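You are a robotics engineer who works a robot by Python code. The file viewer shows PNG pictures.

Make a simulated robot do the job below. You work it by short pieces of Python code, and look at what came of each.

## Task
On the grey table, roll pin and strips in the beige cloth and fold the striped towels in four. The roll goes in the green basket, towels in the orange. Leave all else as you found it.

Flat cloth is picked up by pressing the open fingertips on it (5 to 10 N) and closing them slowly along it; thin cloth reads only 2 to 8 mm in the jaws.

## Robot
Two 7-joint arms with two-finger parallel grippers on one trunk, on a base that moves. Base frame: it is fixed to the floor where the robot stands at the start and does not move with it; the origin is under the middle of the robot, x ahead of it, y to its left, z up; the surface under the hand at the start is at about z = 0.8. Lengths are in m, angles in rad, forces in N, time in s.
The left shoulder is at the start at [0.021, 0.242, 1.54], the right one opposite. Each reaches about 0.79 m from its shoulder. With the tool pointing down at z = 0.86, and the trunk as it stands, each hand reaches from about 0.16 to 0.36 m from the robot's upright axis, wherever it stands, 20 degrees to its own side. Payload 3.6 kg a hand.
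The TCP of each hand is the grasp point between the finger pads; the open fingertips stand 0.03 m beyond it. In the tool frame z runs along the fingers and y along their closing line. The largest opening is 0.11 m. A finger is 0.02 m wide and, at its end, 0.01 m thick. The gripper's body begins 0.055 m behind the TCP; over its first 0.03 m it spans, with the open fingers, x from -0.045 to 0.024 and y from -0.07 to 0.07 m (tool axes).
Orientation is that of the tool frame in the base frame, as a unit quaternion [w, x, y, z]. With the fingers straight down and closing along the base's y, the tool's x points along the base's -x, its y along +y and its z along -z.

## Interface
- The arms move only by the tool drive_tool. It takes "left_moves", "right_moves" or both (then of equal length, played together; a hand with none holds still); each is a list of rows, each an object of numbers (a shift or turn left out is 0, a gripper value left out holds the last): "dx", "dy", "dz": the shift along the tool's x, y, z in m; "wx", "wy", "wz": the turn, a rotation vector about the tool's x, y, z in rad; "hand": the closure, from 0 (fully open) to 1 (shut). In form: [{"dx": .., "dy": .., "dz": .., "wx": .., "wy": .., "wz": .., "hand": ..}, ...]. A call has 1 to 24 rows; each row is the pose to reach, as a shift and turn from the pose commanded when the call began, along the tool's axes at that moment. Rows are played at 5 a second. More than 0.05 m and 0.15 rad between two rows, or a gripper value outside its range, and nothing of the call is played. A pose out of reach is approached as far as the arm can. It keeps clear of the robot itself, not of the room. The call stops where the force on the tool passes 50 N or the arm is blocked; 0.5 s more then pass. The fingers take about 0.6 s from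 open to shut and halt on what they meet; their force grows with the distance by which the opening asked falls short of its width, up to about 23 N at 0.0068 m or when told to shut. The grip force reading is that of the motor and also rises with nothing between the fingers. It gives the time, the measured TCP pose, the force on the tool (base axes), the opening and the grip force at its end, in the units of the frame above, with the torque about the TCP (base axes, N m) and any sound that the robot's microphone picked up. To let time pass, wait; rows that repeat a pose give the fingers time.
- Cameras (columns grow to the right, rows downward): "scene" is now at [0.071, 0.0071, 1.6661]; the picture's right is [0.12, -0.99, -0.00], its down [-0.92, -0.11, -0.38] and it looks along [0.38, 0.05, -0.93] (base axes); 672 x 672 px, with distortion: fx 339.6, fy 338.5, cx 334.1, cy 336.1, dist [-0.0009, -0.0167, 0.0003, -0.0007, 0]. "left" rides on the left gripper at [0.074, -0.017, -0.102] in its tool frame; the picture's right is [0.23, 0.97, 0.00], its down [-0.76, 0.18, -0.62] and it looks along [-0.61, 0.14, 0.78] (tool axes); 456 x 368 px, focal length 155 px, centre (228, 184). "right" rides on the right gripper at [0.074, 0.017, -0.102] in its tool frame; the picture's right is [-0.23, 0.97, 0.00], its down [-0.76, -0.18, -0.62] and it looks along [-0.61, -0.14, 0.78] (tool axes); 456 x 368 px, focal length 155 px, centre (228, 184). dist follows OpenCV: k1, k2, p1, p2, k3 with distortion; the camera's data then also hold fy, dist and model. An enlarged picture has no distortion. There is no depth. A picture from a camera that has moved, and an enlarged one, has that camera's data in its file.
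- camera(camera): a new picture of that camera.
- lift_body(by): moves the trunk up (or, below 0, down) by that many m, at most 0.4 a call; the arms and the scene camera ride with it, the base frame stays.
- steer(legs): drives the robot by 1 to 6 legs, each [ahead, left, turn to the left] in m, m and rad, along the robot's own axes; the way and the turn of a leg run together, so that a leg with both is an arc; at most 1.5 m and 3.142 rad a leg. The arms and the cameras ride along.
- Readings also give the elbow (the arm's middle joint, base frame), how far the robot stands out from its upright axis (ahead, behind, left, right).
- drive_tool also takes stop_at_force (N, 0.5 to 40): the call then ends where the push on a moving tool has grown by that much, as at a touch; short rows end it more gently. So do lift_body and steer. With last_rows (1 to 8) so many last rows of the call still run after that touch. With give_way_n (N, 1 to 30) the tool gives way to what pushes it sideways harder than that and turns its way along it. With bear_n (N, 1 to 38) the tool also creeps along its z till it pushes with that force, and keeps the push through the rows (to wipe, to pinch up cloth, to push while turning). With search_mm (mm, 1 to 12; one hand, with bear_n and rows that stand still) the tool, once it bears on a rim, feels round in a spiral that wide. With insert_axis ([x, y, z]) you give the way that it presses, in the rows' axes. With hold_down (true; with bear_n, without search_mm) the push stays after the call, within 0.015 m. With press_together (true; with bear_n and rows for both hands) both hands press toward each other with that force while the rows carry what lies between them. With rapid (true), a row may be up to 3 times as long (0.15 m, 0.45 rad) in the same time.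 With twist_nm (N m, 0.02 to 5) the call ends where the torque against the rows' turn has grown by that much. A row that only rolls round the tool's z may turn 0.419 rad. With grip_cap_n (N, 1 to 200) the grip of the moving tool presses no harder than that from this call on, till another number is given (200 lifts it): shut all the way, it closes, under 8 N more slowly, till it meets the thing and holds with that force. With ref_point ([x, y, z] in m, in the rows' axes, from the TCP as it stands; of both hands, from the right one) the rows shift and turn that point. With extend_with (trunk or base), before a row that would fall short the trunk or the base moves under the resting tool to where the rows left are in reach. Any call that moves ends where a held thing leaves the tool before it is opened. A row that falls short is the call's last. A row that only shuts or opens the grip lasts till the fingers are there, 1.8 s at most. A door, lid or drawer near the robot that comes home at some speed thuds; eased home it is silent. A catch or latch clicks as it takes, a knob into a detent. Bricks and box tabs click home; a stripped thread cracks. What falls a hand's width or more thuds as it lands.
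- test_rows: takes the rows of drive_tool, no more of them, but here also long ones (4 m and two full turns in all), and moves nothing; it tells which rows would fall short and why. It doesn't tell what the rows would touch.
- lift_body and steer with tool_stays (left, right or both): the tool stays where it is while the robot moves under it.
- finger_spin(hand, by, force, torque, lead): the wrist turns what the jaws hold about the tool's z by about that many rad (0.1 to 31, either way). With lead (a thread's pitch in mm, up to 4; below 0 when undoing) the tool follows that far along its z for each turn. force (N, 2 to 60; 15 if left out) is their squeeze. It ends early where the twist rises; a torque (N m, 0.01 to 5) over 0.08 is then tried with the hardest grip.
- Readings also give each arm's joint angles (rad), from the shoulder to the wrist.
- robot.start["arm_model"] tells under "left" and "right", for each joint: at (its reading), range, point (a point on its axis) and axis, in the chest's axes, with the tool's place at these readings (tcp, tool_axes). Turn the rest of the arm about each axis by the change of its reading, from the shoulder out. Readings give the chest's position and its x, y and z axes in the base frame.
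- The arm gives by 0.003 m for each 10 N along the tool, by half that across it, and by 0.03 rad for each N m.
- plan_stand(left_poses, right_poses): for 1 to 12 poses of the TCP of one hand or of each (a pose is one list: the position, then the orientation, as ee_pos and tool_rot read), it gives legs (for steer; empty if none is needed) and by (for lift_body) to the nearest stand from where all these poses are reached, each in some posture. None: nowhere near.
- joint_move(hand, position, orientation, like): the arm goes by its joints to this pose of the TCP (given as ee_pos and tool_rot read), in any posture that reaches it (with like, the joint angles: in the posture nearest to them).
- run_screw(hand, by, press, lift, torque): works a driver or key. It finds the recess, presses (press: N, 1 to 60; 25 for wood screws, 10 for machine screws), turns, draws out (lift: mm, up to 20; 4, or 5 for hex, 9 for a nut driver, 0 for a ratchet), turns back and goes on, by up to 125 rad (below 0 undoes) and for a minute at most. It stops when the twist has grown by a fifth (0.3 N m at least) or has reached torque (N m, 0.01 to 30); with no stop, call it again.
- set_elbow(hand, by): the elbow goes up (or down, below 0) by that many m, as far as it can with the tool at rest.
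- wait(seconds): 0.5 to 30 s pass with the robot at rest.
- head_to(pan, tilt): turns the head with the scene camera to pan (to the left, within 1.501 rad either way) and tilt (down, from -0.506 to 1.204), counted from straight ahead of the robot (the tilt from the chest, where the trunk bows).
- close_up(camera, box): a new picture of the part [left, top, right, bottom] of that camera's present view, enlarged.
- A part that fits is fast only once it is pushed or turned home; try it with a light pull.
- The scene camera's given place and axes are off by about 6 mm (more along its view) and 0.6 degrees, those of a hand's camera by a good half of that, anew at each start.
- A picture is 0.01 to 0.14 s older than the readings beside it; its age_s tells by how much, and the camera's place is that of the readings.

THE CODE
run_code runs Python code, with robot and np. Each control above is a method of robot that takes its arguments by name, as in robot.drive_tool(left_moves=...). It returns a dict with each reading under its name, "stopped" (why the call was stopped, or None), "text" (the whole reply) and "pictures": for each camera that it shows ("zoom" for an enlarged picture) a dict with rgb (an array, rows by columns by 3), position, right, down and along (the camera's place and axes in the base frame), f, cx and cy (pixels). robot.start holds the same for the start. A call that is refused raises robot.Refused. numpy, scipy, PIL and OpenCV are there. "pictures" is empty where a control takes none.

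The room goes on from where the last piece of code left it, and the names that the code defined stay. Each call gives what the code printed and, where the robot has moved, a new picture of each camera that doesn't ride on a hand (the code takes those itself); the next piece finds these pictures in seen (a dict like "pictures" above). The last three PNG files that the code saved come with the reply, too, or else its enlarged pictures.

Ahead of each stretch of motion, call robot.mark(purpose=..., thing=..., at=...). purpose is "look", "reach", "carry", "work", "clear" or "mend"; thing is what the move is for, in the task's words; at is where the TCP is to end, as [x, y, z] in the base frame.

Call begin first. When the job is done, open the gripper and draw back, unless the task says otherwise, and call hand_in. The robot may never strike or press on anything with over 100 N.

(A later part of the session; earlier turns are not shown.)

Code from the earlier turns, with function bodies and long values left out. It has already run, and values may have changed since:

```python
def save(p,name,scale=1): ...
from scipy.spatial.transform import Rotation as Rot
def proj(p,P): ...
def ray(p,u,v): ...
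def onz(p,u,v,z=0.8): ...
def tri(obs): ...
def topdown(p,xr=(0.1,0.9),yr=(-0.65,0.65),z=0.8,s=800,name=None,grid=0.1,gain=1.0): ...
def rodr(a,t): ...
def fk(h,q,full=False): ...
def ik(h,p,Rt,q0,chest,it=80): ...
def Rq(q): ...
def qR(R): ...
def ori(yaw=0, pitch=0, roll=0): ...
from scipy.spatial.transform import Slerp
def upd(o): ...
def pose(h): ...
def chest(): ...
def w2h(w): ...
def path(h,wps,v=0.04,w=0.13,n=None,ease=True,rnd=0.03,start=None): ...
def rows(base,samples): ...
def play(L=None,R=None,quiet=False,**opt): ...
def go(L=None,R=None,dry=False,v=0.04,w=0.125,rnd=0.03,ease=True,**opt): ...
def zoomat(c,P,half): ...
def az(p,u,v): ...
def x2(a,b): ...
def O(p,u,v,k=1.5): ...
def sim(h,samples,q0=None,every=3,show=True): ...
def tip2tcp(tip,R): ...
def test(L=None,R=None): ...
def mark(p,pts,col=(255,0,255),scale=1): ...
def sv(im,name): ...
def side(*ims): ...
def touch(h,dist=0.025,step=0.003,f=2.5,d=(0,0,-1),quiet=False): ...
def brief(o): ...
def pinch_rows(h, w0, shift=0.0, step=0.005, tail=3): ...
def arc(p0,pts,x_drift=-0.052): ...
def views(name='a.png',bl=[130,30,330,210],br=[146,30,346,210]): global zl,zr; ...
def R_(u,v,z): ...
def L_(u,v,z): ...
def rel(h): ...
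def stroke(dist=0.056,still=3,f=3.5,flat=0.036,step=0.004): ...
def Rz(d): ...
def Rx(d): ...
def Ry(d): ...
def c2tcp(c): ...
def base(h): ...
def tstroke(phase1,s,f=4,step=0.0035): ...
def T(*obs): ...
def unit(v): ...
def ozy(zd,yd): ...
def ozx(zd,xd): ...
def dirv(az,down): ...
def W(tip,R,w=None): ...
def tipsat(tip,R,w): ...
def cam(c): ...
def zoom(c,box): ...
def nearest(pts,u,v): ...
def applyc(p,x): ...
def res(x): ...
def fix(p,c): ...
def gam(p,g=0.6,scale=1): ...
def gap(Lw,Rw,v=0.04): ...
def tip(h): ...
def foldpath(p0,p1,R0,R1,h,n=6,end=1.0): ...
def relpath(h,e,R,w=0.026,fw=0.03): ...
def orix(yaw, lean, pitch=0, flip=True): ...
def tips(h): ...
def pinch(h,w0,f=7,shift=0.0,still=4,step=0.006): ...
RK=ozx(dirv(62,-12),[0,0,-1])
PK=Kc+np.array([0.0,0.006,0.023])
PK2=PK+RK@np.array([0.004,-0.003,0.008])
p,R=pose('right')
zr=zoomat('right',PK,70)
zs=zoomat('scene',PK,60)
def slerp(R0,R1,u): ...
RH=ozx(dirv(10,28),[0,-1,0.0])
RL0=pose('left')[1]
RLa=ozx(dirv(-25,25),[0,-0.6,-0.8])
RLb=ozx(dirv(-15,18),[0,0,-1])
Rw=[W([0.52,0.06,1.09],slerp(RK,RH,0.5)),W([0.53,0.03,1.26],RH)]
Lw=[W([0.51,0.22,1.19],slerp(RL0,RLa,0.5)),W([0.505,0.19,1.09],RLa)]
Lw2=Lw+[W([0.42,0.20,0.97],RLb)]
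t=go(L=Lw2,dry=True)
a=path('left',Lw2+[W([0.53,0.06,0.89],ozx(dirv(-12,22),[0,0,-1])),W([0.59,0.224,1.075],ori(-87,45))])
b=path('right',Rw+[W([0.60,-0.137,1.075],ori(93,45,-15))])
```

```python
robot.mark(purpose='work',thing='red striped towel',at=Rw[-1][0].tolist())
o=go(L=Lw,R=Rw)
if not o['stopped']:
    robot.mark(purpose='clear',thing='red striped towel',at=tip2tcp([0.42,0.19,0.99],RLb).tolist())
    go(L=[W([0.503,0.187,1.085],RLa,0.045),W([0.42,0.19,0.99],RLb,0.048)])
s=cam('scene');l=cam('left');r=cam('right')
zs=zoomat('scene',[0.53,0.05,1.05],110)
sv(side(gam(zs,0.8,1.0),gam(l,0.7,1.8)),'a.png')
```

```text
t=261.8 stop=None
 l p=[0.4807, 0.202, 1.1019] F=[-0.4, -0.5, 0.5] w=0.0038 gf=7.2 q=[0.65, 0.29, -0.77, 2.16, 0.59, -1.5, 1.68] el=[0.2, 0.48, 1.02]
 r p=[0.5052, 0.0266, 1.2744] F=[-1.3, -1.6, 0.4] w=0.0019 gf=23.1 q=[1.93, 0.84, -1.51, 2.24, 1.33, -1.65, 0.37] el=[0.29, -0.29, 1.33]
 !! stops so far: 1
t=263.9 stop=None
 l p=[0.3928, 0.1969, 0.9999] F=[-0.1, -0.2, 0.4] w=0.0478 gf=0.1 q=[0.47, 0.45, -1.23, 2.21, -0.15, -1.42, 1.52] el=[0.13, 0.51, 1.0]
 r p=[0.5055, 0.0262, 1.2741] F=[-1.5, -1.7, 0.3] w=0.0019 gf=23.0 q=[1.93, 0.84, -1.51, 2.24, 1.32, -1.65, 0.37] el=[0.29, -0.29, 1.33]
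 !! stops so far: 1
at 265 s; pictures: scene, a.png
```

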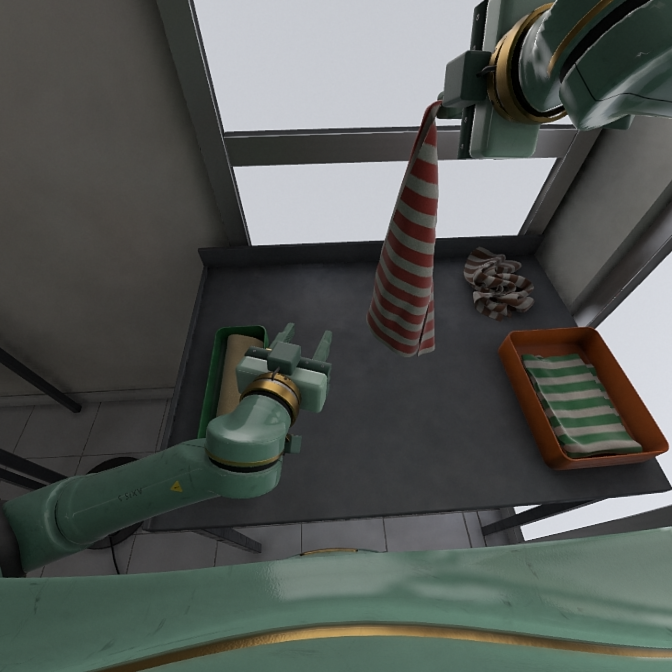

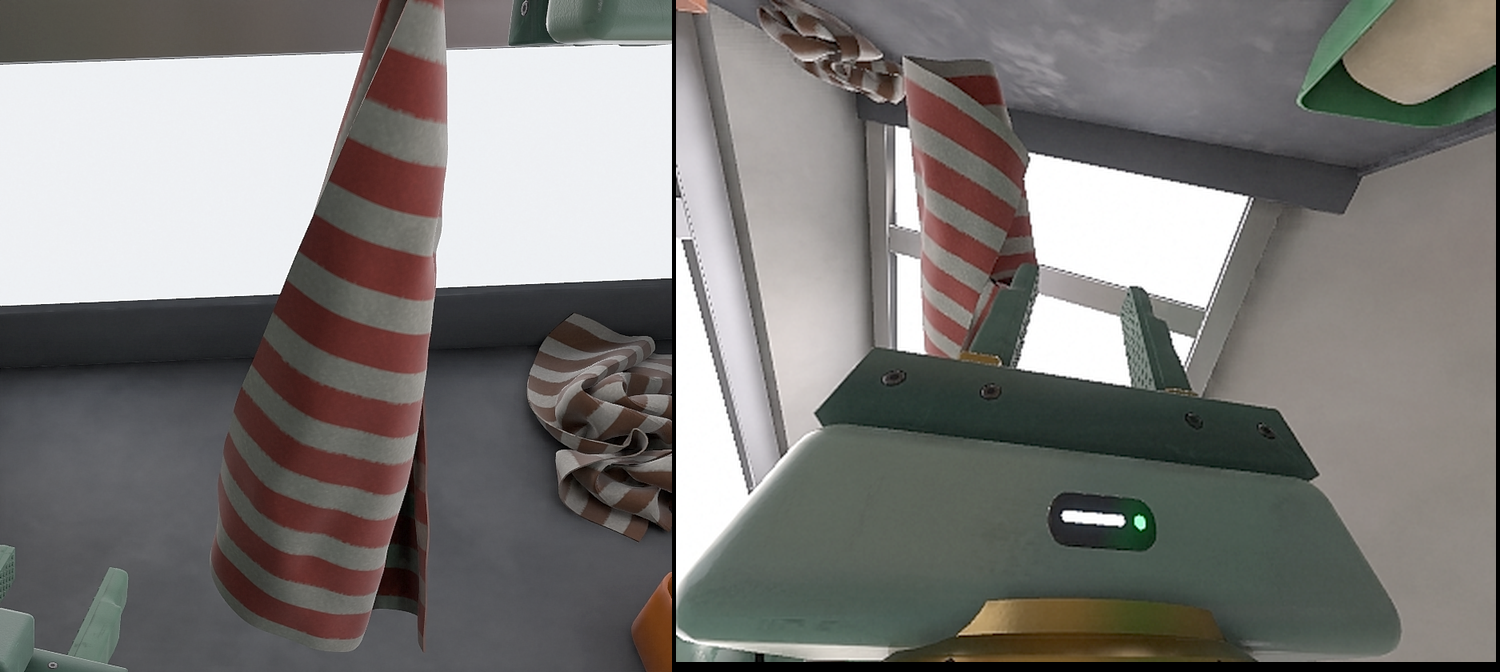

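```python
zs=zoom('scene',[350,260,460,370]);zl=zoom('left',[90,10,250,140]);r=cam('right')
sv(side(gam(zs,0.6,1.2),gam(zl,0.6,1.9)),'a.png')
zs2=zoom('scene',[340,80,500,240]);zl2=zoom('left',[100,90,250,211])
sv(side(gam(zs2,0.6,1.2),gam(zl2,0.6,1.9)),'b.png')
sv(gam(r,0.6,2.5),'c.png')
```

```text
at 269 s; pictures: a.png, b.png, c.png
```

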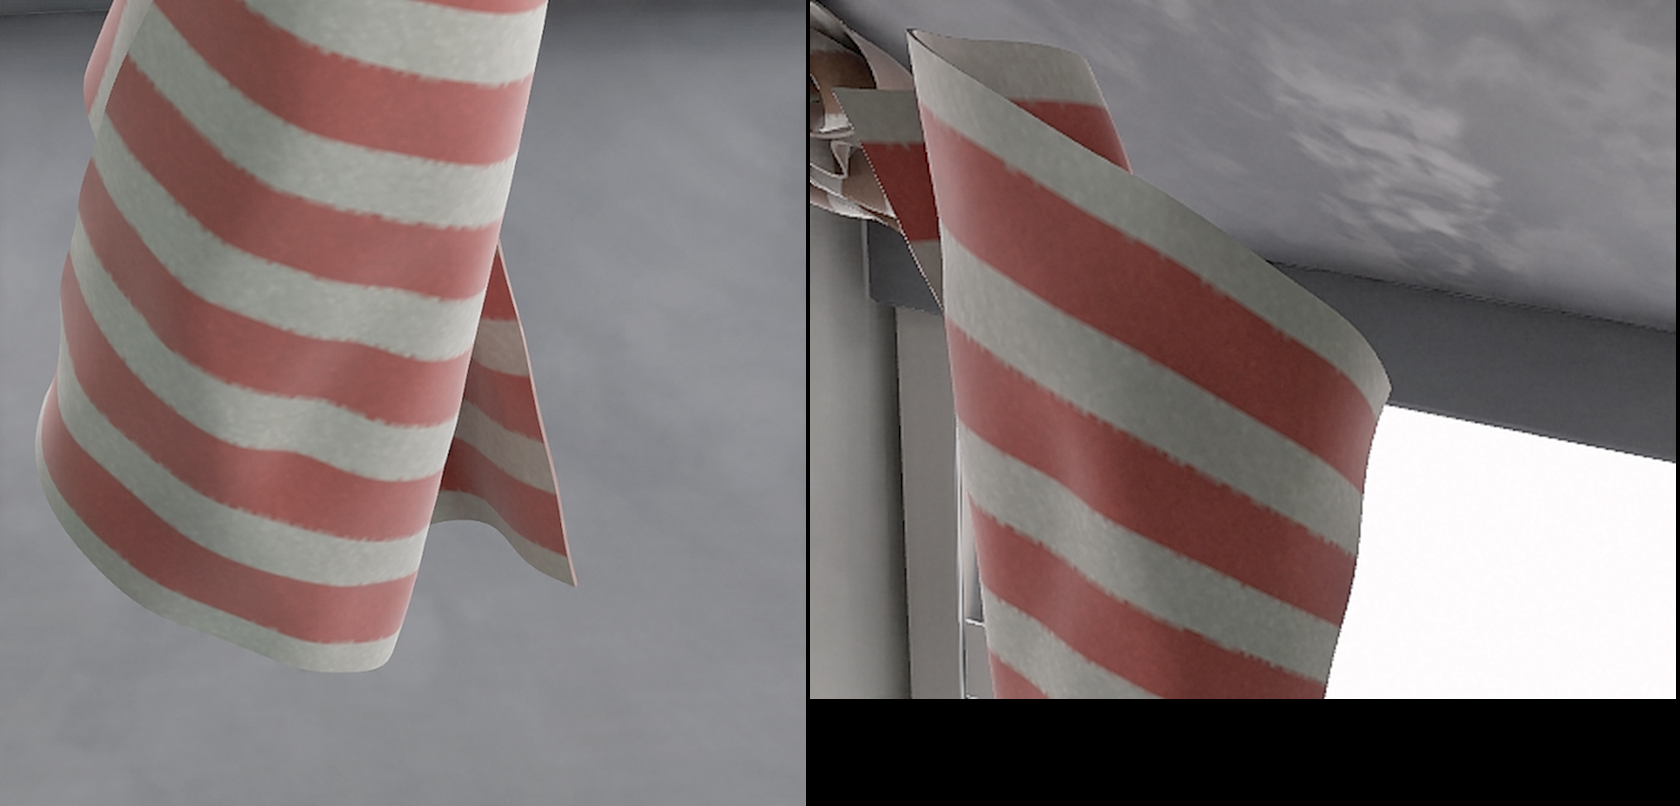

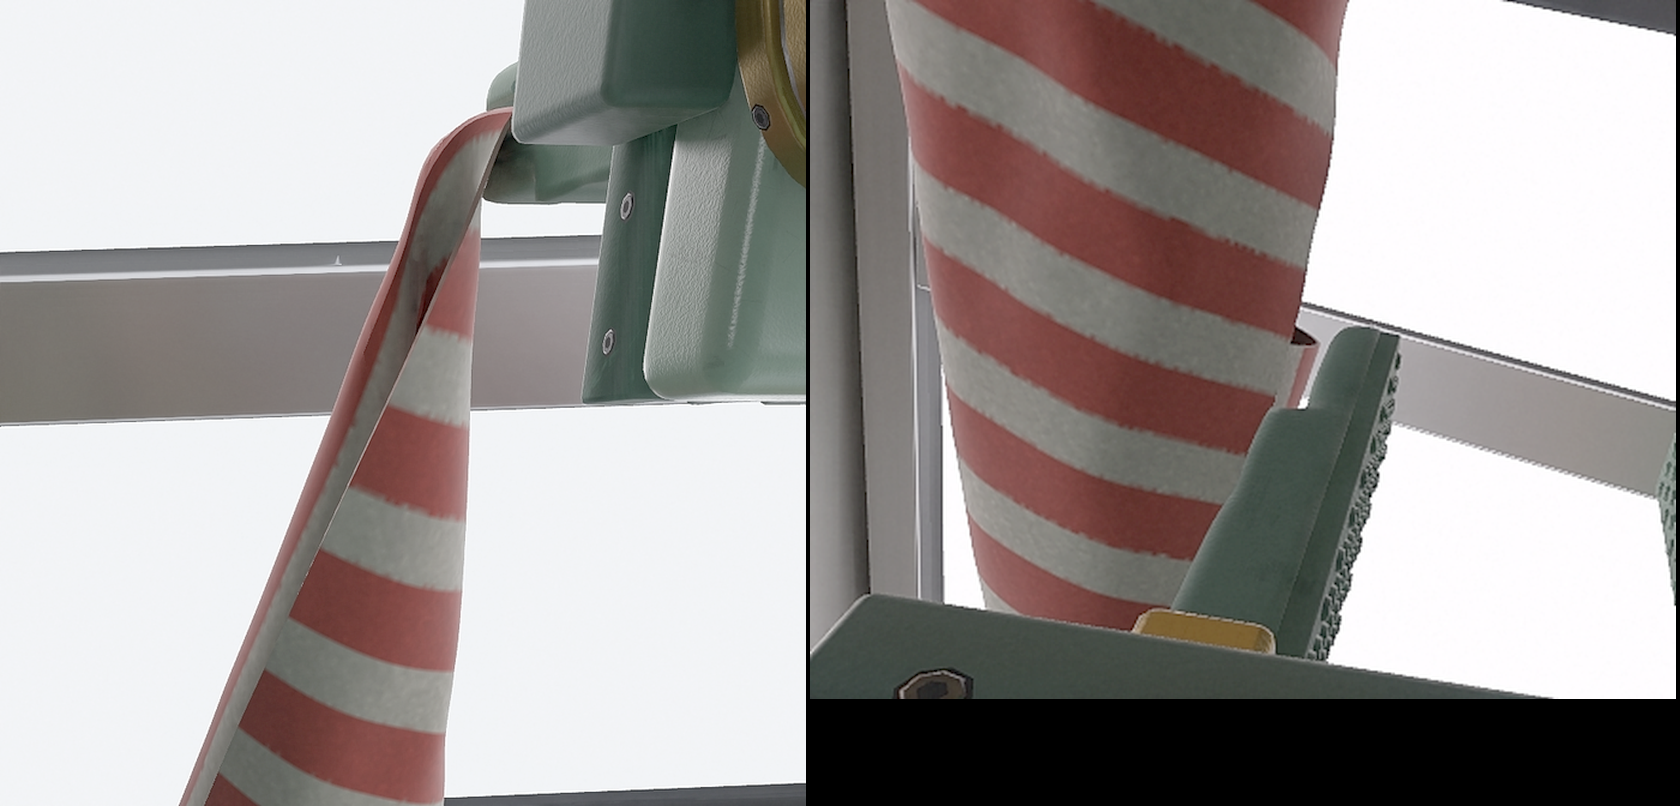

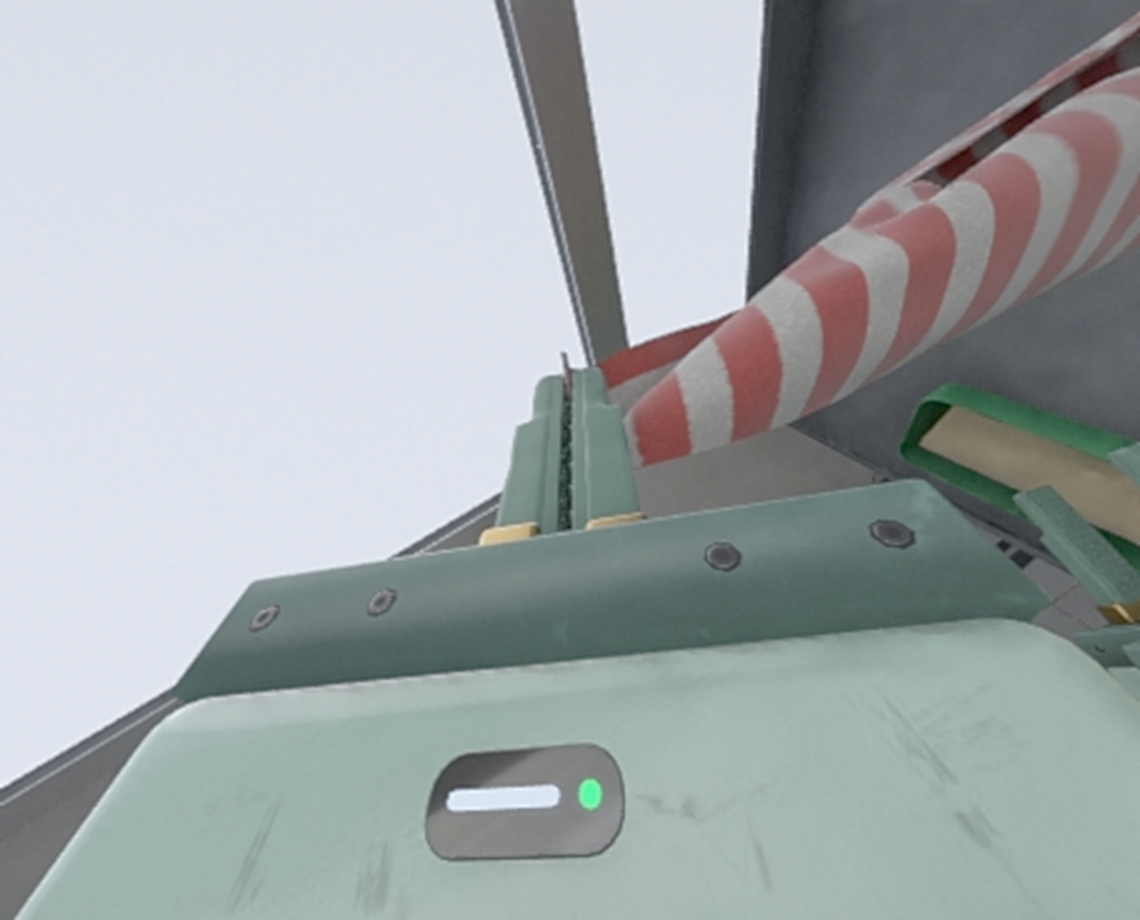

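```python
zs=zoom('scene',[350,260,460,370]);zl=zoom('left',[90,10,250,140])
sv(side(gam(zs,0.6,1.2),gam(zl,0.6,1.9)),'a.png')
zs2=zoom('scene',[340,160,470,290]);zl2=zoom('left',[150,50,230,115])
sv(side(gam(zs2,0.6,1.2),gam(zl2,0.6,1.9)),'b.png')
```

```text
at 272 s; pictures: a.png, b.png
```

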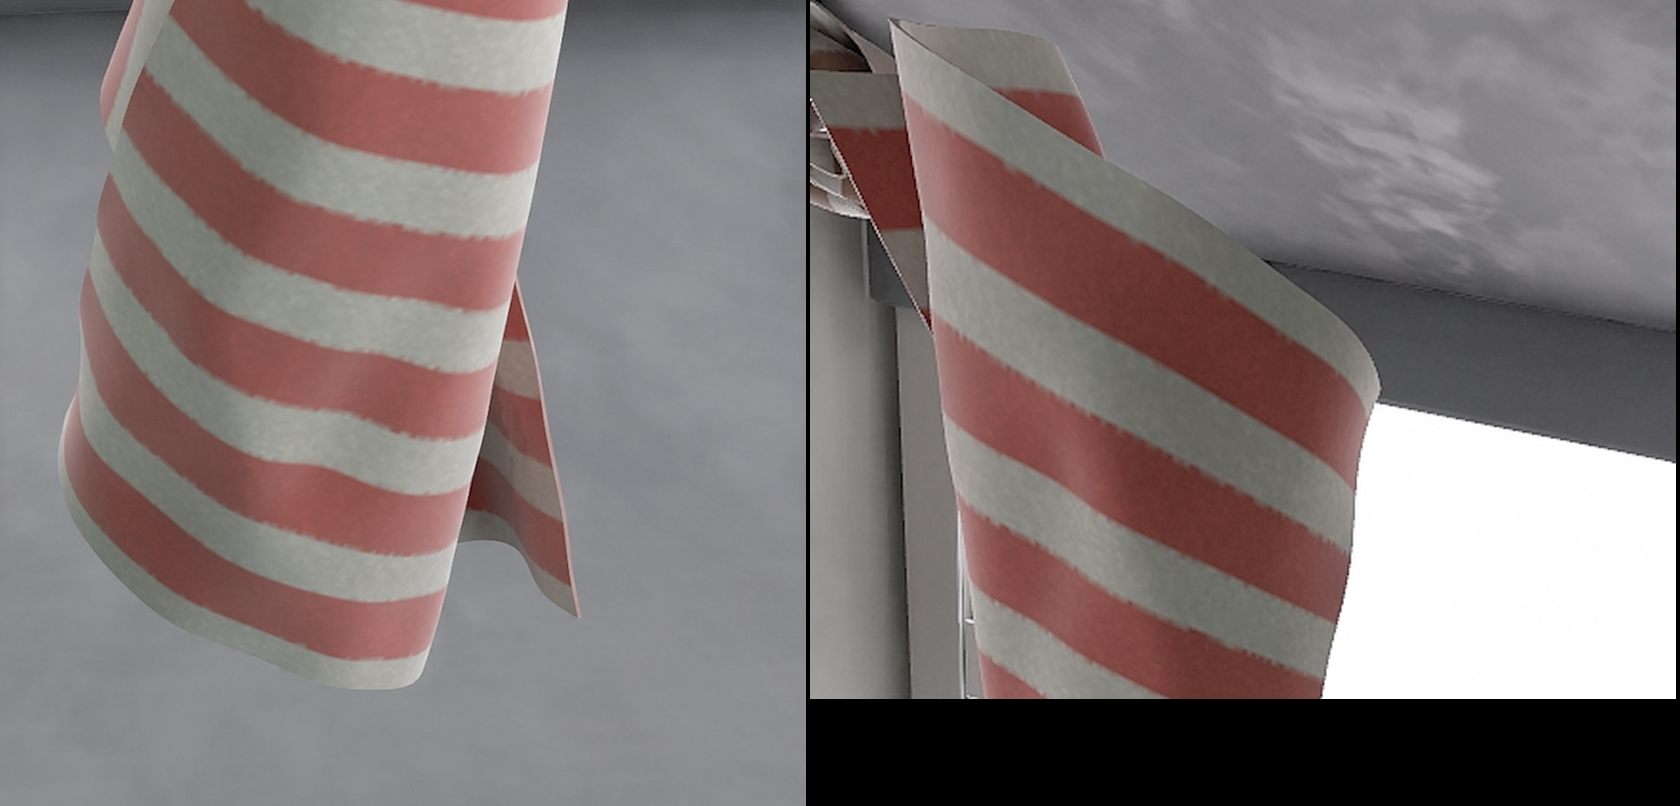

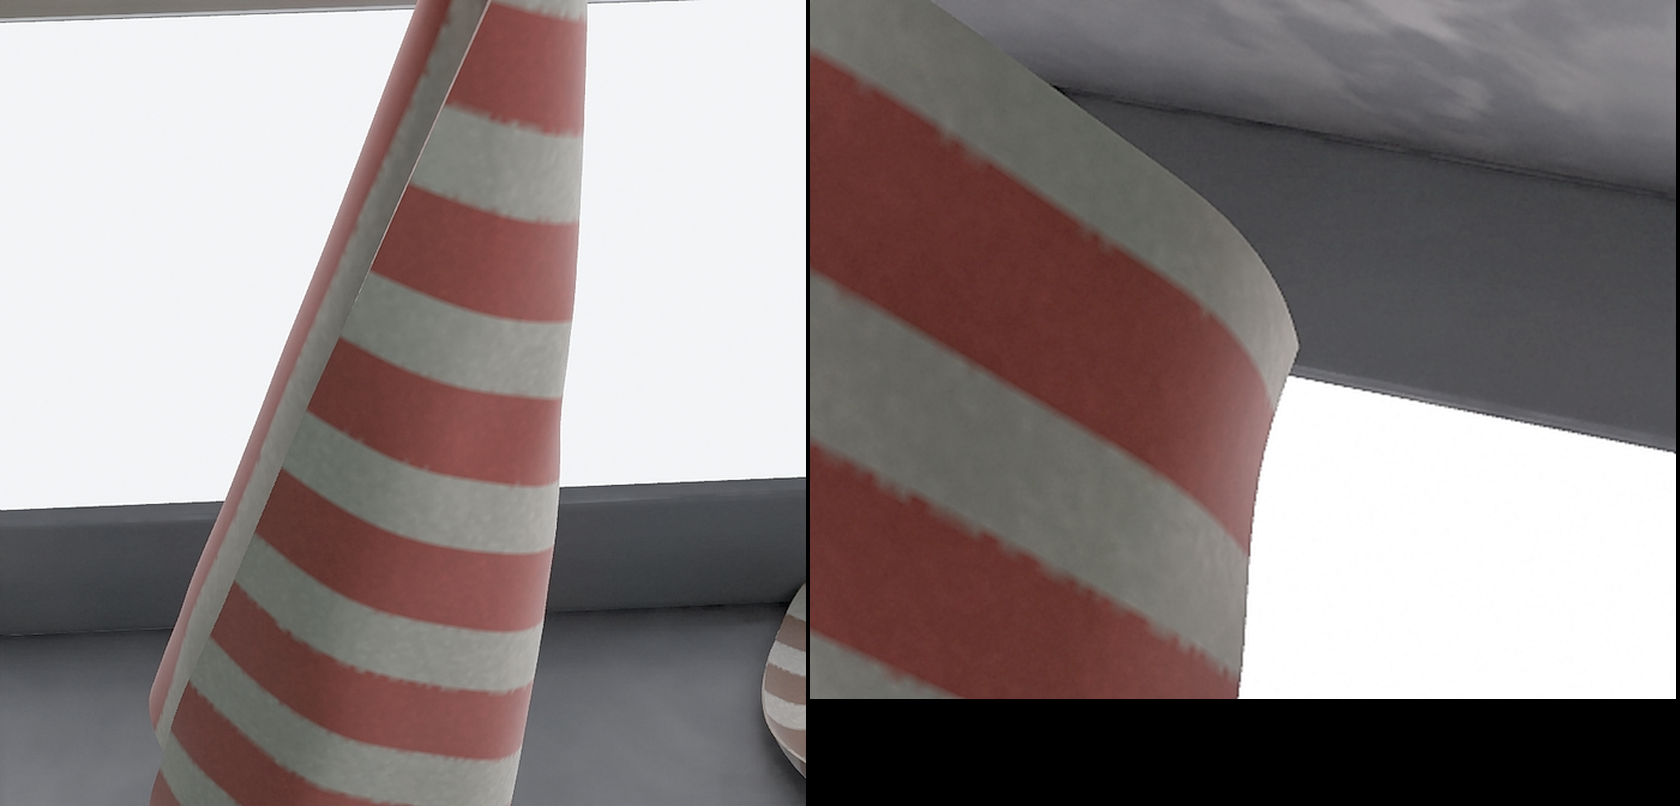

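```python
import time
time.sleep(2.5)
zs=zoom('scene',[350,260,460,370]);zl=zoom('left',[80,5,240,135])
sv(side(gam(zs,0.6,1.2),gam(zl,0.6,1.9)),'a.png')
zr=zoom('right',[300,0,456,126]);sv(gam(zr,0.6,2),'b.png')
```

```text
at 272 s; pictures: a.png, b.png
```

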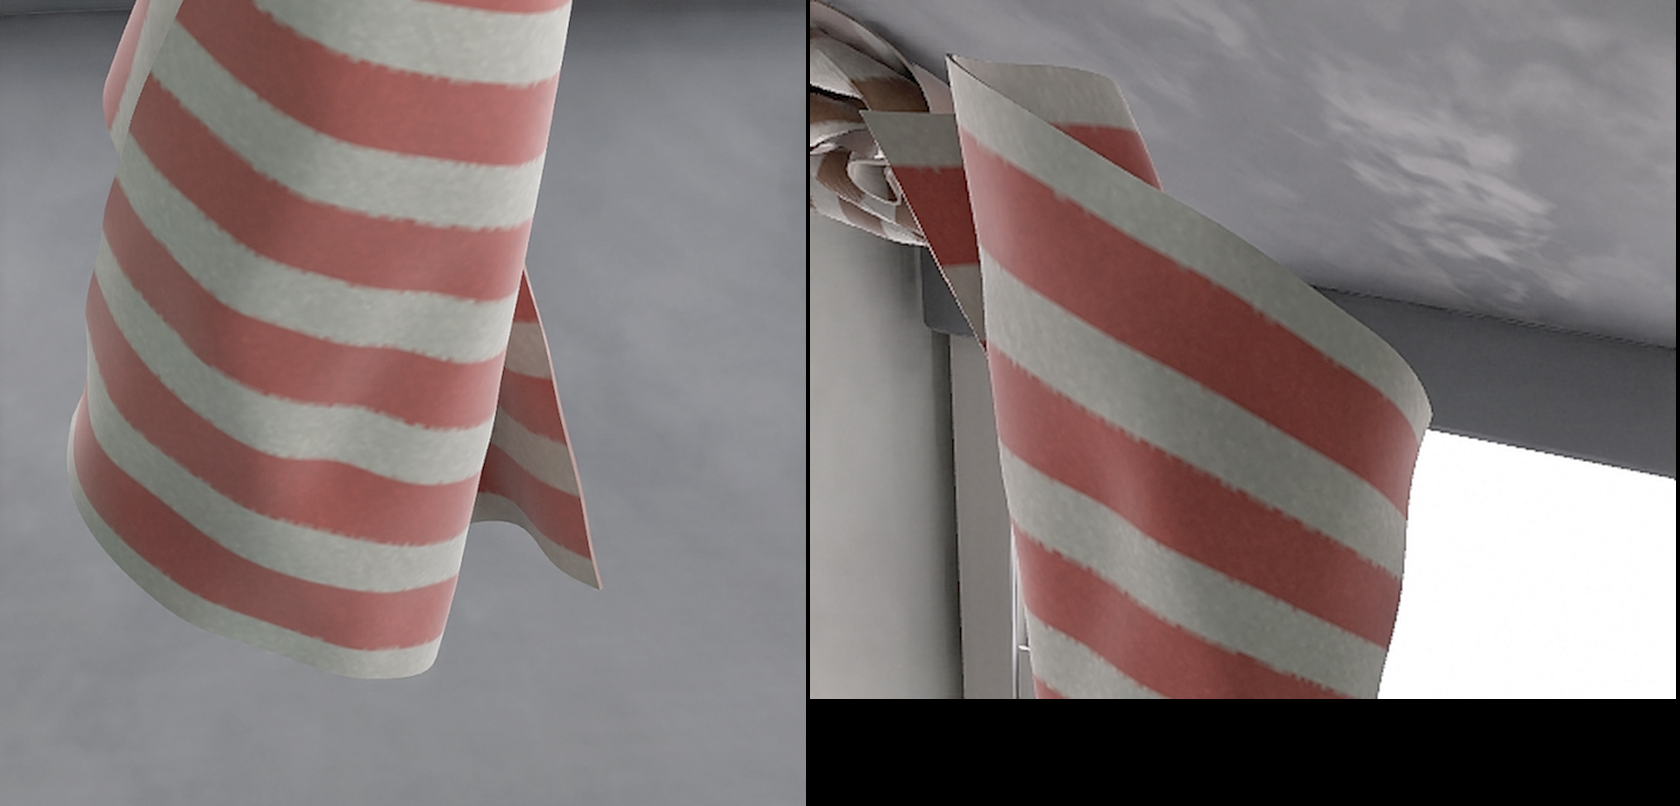

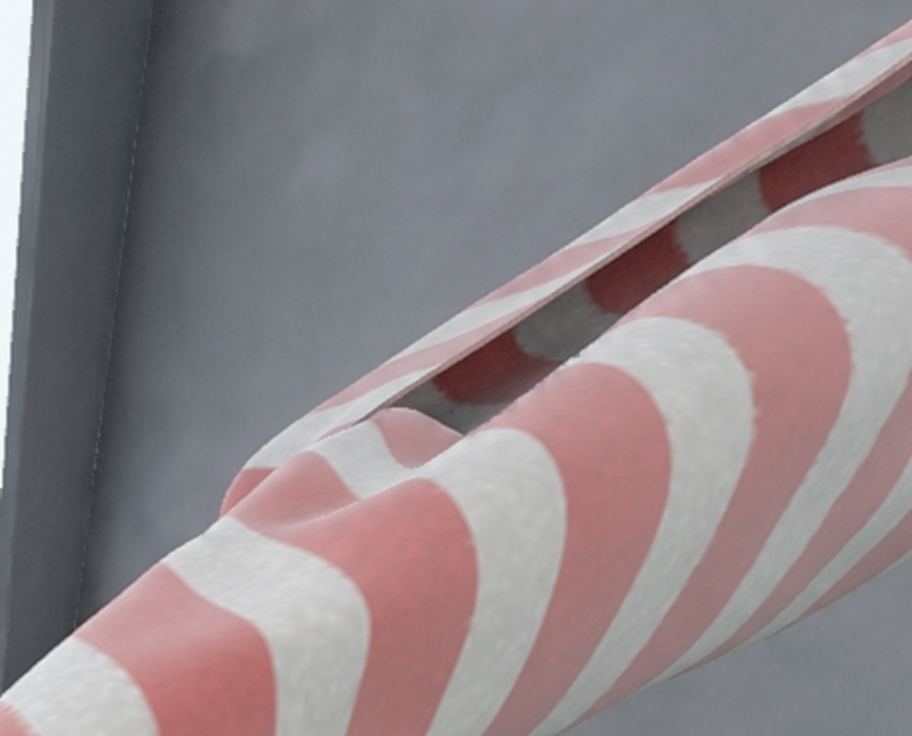

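```python
D=T((zs,601,589,1.2),(zl,862-810,111,1.9))
F1=T((zs,432,666,1.2),(zl,950-810,55,1.9))
Wp=T((zs,70,430,1.2),(zl,1432-810,412,1.9))
# edge curve by epipolar matching
es=np.array([(432,666),(400,678),(340,672),(280,650),(220,630),(160,598),(110,550),(80,503),(67,455),(72,420),(86,383)],float)
el=np.array([(950,55),(1000,88),(1060,127),(1130,172),(1200,208),(1270,255),(1330,302),(1380,342),(1415,378),(1432,412)],float);el[:,0]-=810
def dens(e,n=200):
    t=np.r_[0,np.cumsum(np.linalg.norm(np.diff(e,axis=0),axis=1))];u=np.linspace(0,t[-1],n);return np.c_[np.interp(u,t,e[:,0]),np.interp(u,t,e[:,1])]
def curve(pa,ea,ka,pb,eb,kb):
    d=dens(eb);out=[]
    for u,v in ea:
        r=[tri([(pa,u/ka,v/ka),(pb,a/kb,b/kb)]) for a,b in d];i=int(np.argmin([e[0] for X,e in r]));out.append(r[i][0]);print(np.round(r[i][0],3),round(r[i][1][0],4),i)
    return np.array(out)
C=curve(zs,es,1.2,zl,el,1.9)
print(tip('right'))
```

```text
[ 0.4876 -0.0346  0.8784] [0.0017 0.0017]
[0.4662 0.0119 0.8741] [0.002 0.002]
[0.5126 0.1061 0.9108] [0.0014 0.0014]
[0.466 0.012 0.874] 0.002 0
[0.459 0.021 0.878] 0.0009 0
[0.456 0.037 0.884] 0.0 21
[0.459 0.053 0.889] 0.0001 54
[0.462 0.068 0.893] 0.0 84
[0.469 0.083 0.896] 0.0001 117
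[0.481 0.095 0.901] 0.0 150
[0.493 0.103 0.904] 0.0001 173
[0.506 0.106 0.907] 0.0001 189
[0.517 0.104 0.909] 0.0001 196
[0.53  0.1   0.908] 0.0 199
[0.5315 0.031  1.2599]
at 272 s; pictures: none, as the robot has not moved
```

```python
for ang in (85,95,105):
    RH2=Rz(ang)@RH
    Rw=[W([0.46,-0.01,1.27],RH2)]
    RLc=ozx(dirv(-90,18),[0,0,-1])
    Lw=[W([0.39,0.10,0.955],RLc,0.045)]
    print(ang);go(L=Lw,R=Rw,dry=True)
    sim('right',path('right',Rw),every=20)
sim('left',path('left',Lw+[W([0.39,-0.01,0.93],RLc)]),every=4);
```

```text
85
14 rows
TEST: every row is in reach
r 0 [0.504 0.023 1.275] el [ 0.28 -0.3   1.32] q [ 1.91  0.89 -1.49  2.25  1.31 -1.55  0.26] err 0.0000
r 13 [ 0.462 -0.036  1.284] el [ 0.26 -0.32  1.23] q [ 1.36  0.99 -0.79  1.65  2.83 -1.71 -1.82] err 0.0000
95
16 rows
TEST: right hand would fall short: row 16 (row 16: joint 5 at its end (1 is at the shoulder); short by 0.003 m and 0.052 rad; another posture of the arm reaches the last pose; with extend_with the robot looks for a place from which the rows are in reach)
r 0 [0.504 0.024 1.275] el [ 0.28 -0.3   1.32] q [ 1.91  0.89 -1.49  2.25  1.31 -1.55  0.26] err 0.0000
r 14 [ 0.467 -0.036  1.284] el [ 0.3  -0.24  1.15] q [ 1.09  0.57 -0.15  1.51  2.81 -2.39 -1.34] err 0.0401
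105
17 rows
TEST: right hand would fall short: row 15, 16, 17 (row 15: joint 5 at its end (1 is at the shoulder); short by 0.003 m and 0.087 rad; another posture of the arm reaches the last pose; with extend_with the robot looks for a place from which the rows are in reach)
r 0 [0.504 0.024 1.274] el [ 0.28 -0.3   1.32] q [ 1.91  0.89 -1.49  2.25  1.31 -1.55  0.26] err 0.0000
r 16 [ 0.471 -0.034  1.284] el [ 0.29 -0.27  1.17] q [ 1.16  0.74 -0.45  1.37  2.84 -2.14 -1.74] err 0.0943
l 0 [0.393 0.193 0.998] el [0.14 0.53 1.01] q [ 0.51  0.49 -1.25  2.21 -0.14 -1.34  1.49] err 0.0000
l 4 [0.392 0.168 0.985] el [0.18 0.58 1.07] q [ 0.79  0.66 -1.44  2.12 -0.07 -0.7   1.3 ] err 0.0000
l 8 [0.391 0.142 0.971] el [0.25 0.57 1.13] q [ 1.17  0.62 -1.77  1.86 -0.04  0.02  1.06] err 0.0000
l 12 [0.39  0.06  0.949] el [0.29 0.48 1.14] q [ 1.25  0.31 -1.89  1.52 -0.1   0.32  1.01] err 0.0000
l 14 [0.39  0.019 0.939] el [0.3  0.44 1.13] q [ 1.22  0.18 -1.88  1.41 -0.09  0.3   1.02] err 0.0000
at 272 s; pictures: scene
```

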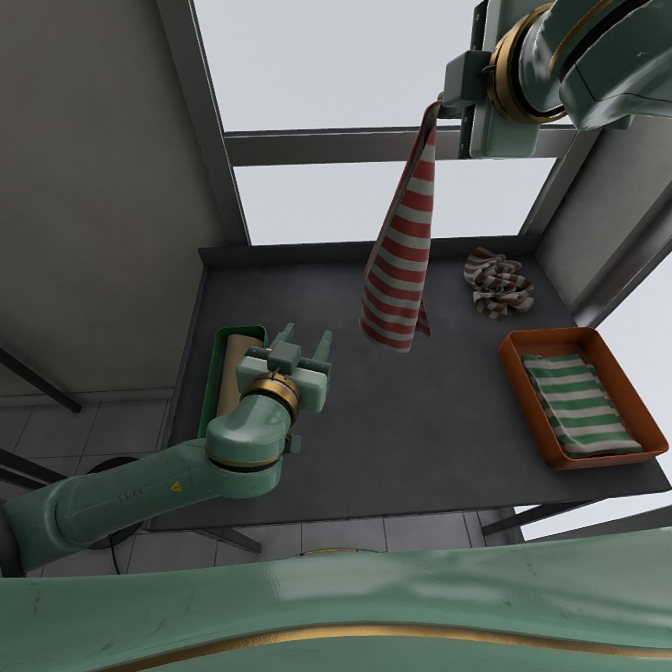

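```python
for ang,P in ((85,[0.45,0.03,1.27]),(88,[0.45,0.04,1.27]),(88,[0.44,0.05,1.25])):
    RH2=Rz(ang)@RH
    Rw=[W(P,RH2)]
    RLc=ozx(dirv(-100,18),[0,0,-1])
    Lw=[W([0.405,0.145,0.95],RLc,0.045)]
    print(ang);go(L=Lw,R=Rw,dry=True)
    sim('right',path('right',Rw),every=20)
sim('left',path('left',Lw+[W([0.385,0.02,0.93],RLc)]),every=4);
```

```text
85
14 rows
TEST: every row is in reach
r 0 [0.503 0.025 1.275] el [ 0.28 -0.3   1.32] q [ 1.91  0.89 -1.49  2.25  1.31 -1.56  0.27] err 0.0000
r 13 [0.452 0.004 1.284] el [ 0.26 -0.33  1.26] q [ 1.54  1.02 -1.07  1.73  2.81 -1.47 -1.92] err 0.0000
88
15 rows
TEST: every row is in reach
r 0 [0.503 0.026 1.275] el [ 0.28 -0.3   1.32] q [ 1.91  0.89 -1.49  2.25  1.31 -1.55  0.26] err 0.0000
r 13 [0.454 0.014 1.284] el [ 0.27 -0.32  1.26] q [ 1.55  0.97 -1.08  1.7   2.84 -1.51 -1.93] err 0.0000
88
15 rows
TEST: every row is in reach
r 0 [0.503 0.026 1.274] el [ 0.28 -0.3   1.32] q [ 1.91  0.89 -1.49  2.26  1.31 -1.55  0.27] err 0.0000
r 13 [0.444 0.024 1.264] el [ 0.26 -0.32  1.27] q [ 1.61  1.01 -1.23  1.77  2.84 -1.38 -2.03] err 0.0000
l 0 [0.394 0.196 0.998] el [0.14 0.53 1.01] q [ 0.51  0.5  -1.25  2.21 -0.13 -1.34  1.5 ] err 0.0000
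l 4 [0.399 0.188 0.985] el [0.18 0.59 1.08] q [ 0.8   0.72 -1.43  2.12 -0.08 -0.64  1.3 ] err 0.0000
l 8 [0.405 0.18  0.971] el [0.24 0.59 1.15] q [ 1.19  0.71 -1.77  1.83 -0.09  0.13  1.05] err 0.0000
l 12 [0.407 0.155 0.957] el [0.29 0.53 1.17] q [ 1.34  0.47 -1.94  1.44 -0.3   0.8   0.91] err 0.0000
l 16 [0.39  0.048 0.939] el [0.3  0.45 1.14] q [ 1.27  0.2  -1.92  1.32 -0.25  0.62  0.99] err 0.0000
at 272 s; pictures: scene
```

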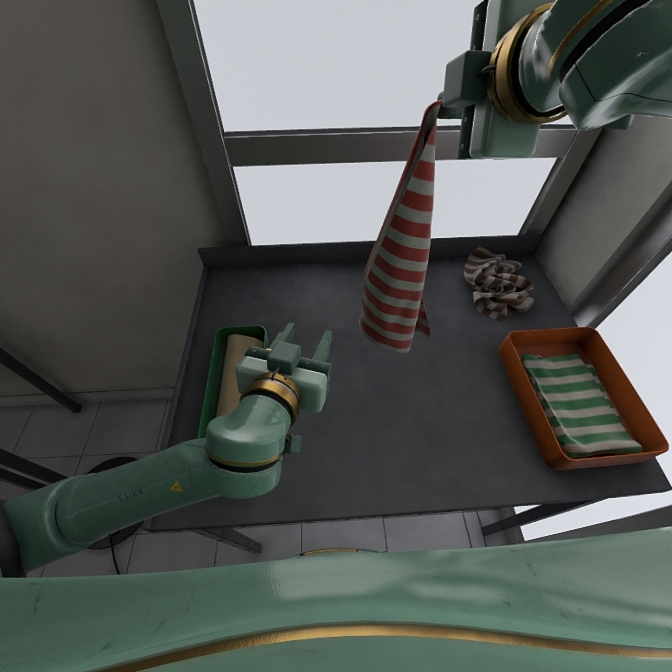

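```python
RH2=Rz(84)@RH
Rw=[W([0.45,0.03,1.27],RH2)]
Lw=[W([0.405,0.145,0.95],RLc,0.045)]
robot.mark(purpose='reach',thing='red striped towel (second corner)',at=Lw[-1][0].tolist())
o=go(L=Lw,R=Rw,w=0.1)
time.sleep(2.5)
s=cam('scene');l=cam('left')
N0=np.array([0.385,0.035,0.92])
zs=zoomat('scene',N0+[0.03,0,0.02],60);zl=zoomat('left',N0+[0.03,0,0.0],90)
sv(side(gam(zs,0.6,1.2),gam(zl,0.6,1.9)),'a.png')
```

```text
t=276.2 stop=None
 l p=[0.4103, 0.1737, 0.9593] F=[0.0, -0.4, 0.5] w=0.0448 gf=0.0 q=[1.36, 0.5, -1.95, 1.44, -0.3, 0.84, 0.88] el=[0.28, 0.54, 1.17]
 r p=[0.4513, 0.004, 1.2841] F=[-1.0, -1.7, -1.2] w=0.0019 gf=23.2 q=[1.61, 1.04, -1.17, 1.76, 2.82, -1.4, -1.95] el=[0.25, -0.33, 1.27]
 !! stops so far: 1
at 277 s; pictures: scene, a.png
```

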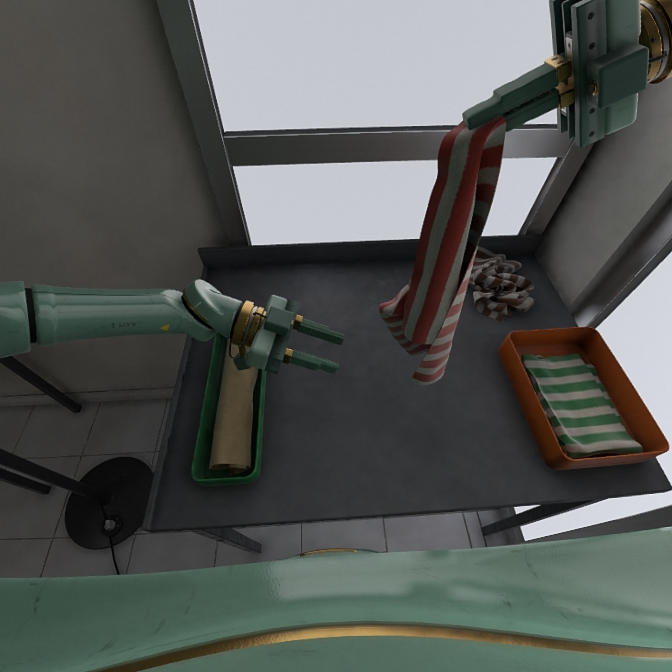

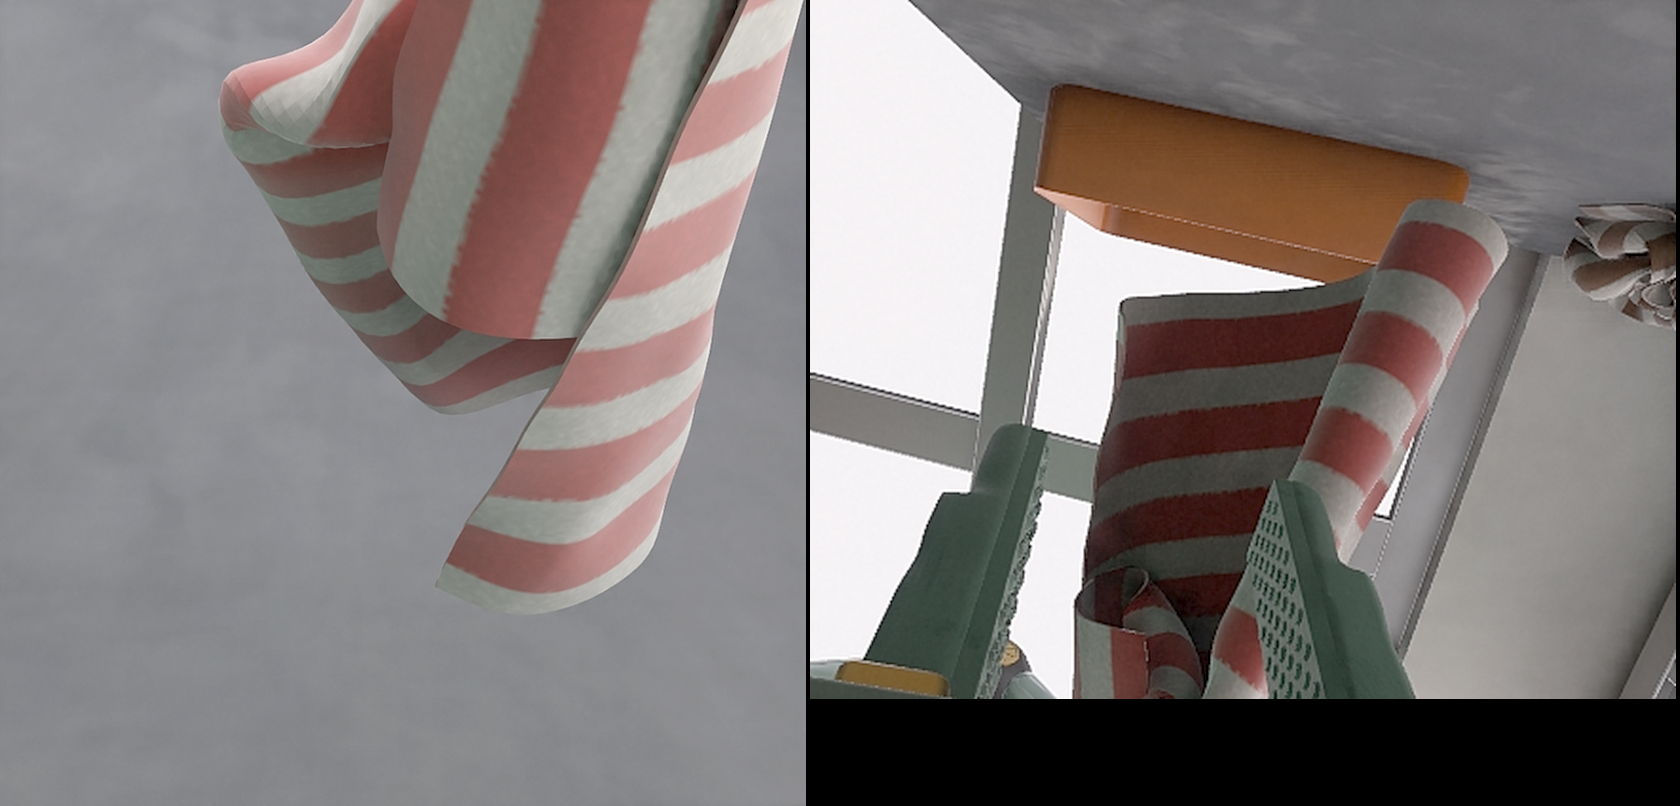

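```python
time.sleep(2.5)
zs=zoomat('scene',N0+[0.03,0,0.02],60);zl=zoomat('left',N0+[0.02,0,0.0],55)
sv(side(gam(zs,0.6,1.2),gam(zl,0.5,1.9)),'a.png')
```

```text
at 277 s; pictures: a.png
```

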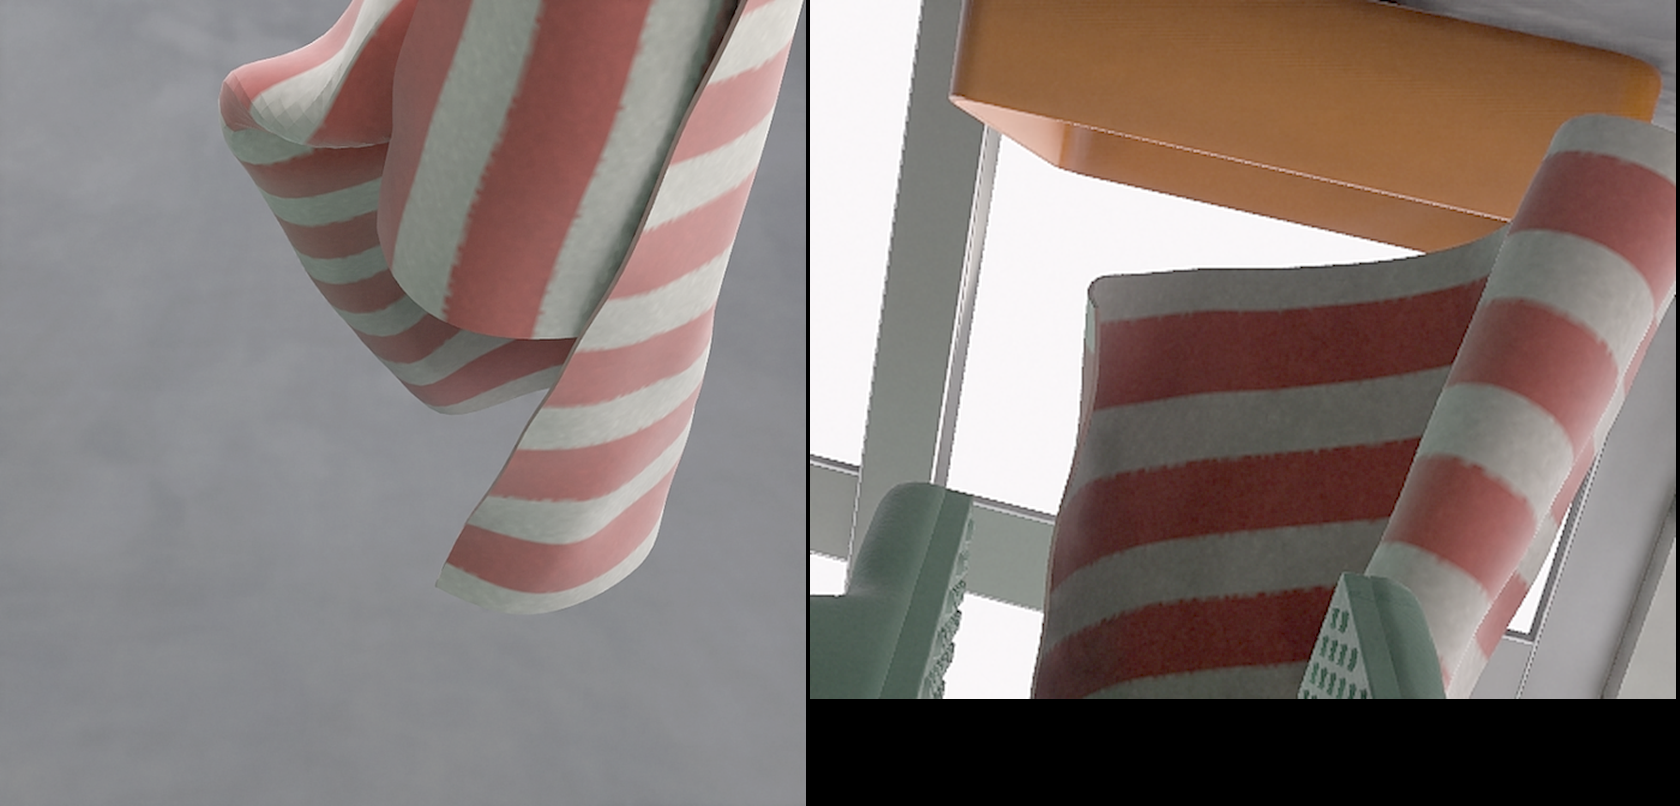

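```python
N=T((zs,437,586,1.2),(zl,1088-810,298,1.9))
n1=T((zs,444,566,1.2),(zl,1091-810,345,1.9))
n2=T((zs,467,524,1.2),(zl,1089-810,415,1.9))
n3=T((zs,485,497,1.2),(zl,1070-810,495,1.9))
n4=T((zs,514,450,1.2),(zl,1050-810,580,1.9))
C=curve(zs,np.array([(470,602),(500,612),(530,614),(570,606),(610,590),(645,565)],float),1.2,zl,np.array([(278,298),(279,285),(290,276),(340,272),(400,268),(500,266),(600,255),(690,228)],float),1.9)
RLg=ozx(dirv(-100,15),[0,0,-1])
PN=N+RLg@np.array([-0.013,0,0.024])
print(PN)
sv(side(mark(zs,[PN]+tipsat(PN,RLg,0.045),scale=1.2),mark(zl,[PN]+tipsat(PN,RLg,0.045),scale=1.9)),'a.png')
```

```text
[0.3734 0.028  0.9185] [0.0025 0.0025]
[0.3751 0.0276 0.927 ] [0.0017 0.0017]
[0.3776 0.0247 0.9414] [0.0024 0.0024]
[0.376  0.0241 0.9585] [0.0015 0.0015]
[0.3754 0.022  0.9788] [0.0021 0.0021]
[0.376 0.018 0.911] 0.0 23
[0.373 0.011 0.911] 0.0 19
[0.373 0.004 0.911] 0.0 21
[ 0.376 -0.007  0.909] 0.0001 31
[ 0.382 -0.019  0.907] 0.0 45
[ 0.391 -0.03   0.903] 0.0 65
[0.3688 0.0019 0.9249]
at 277 s; pictures: a.png
```

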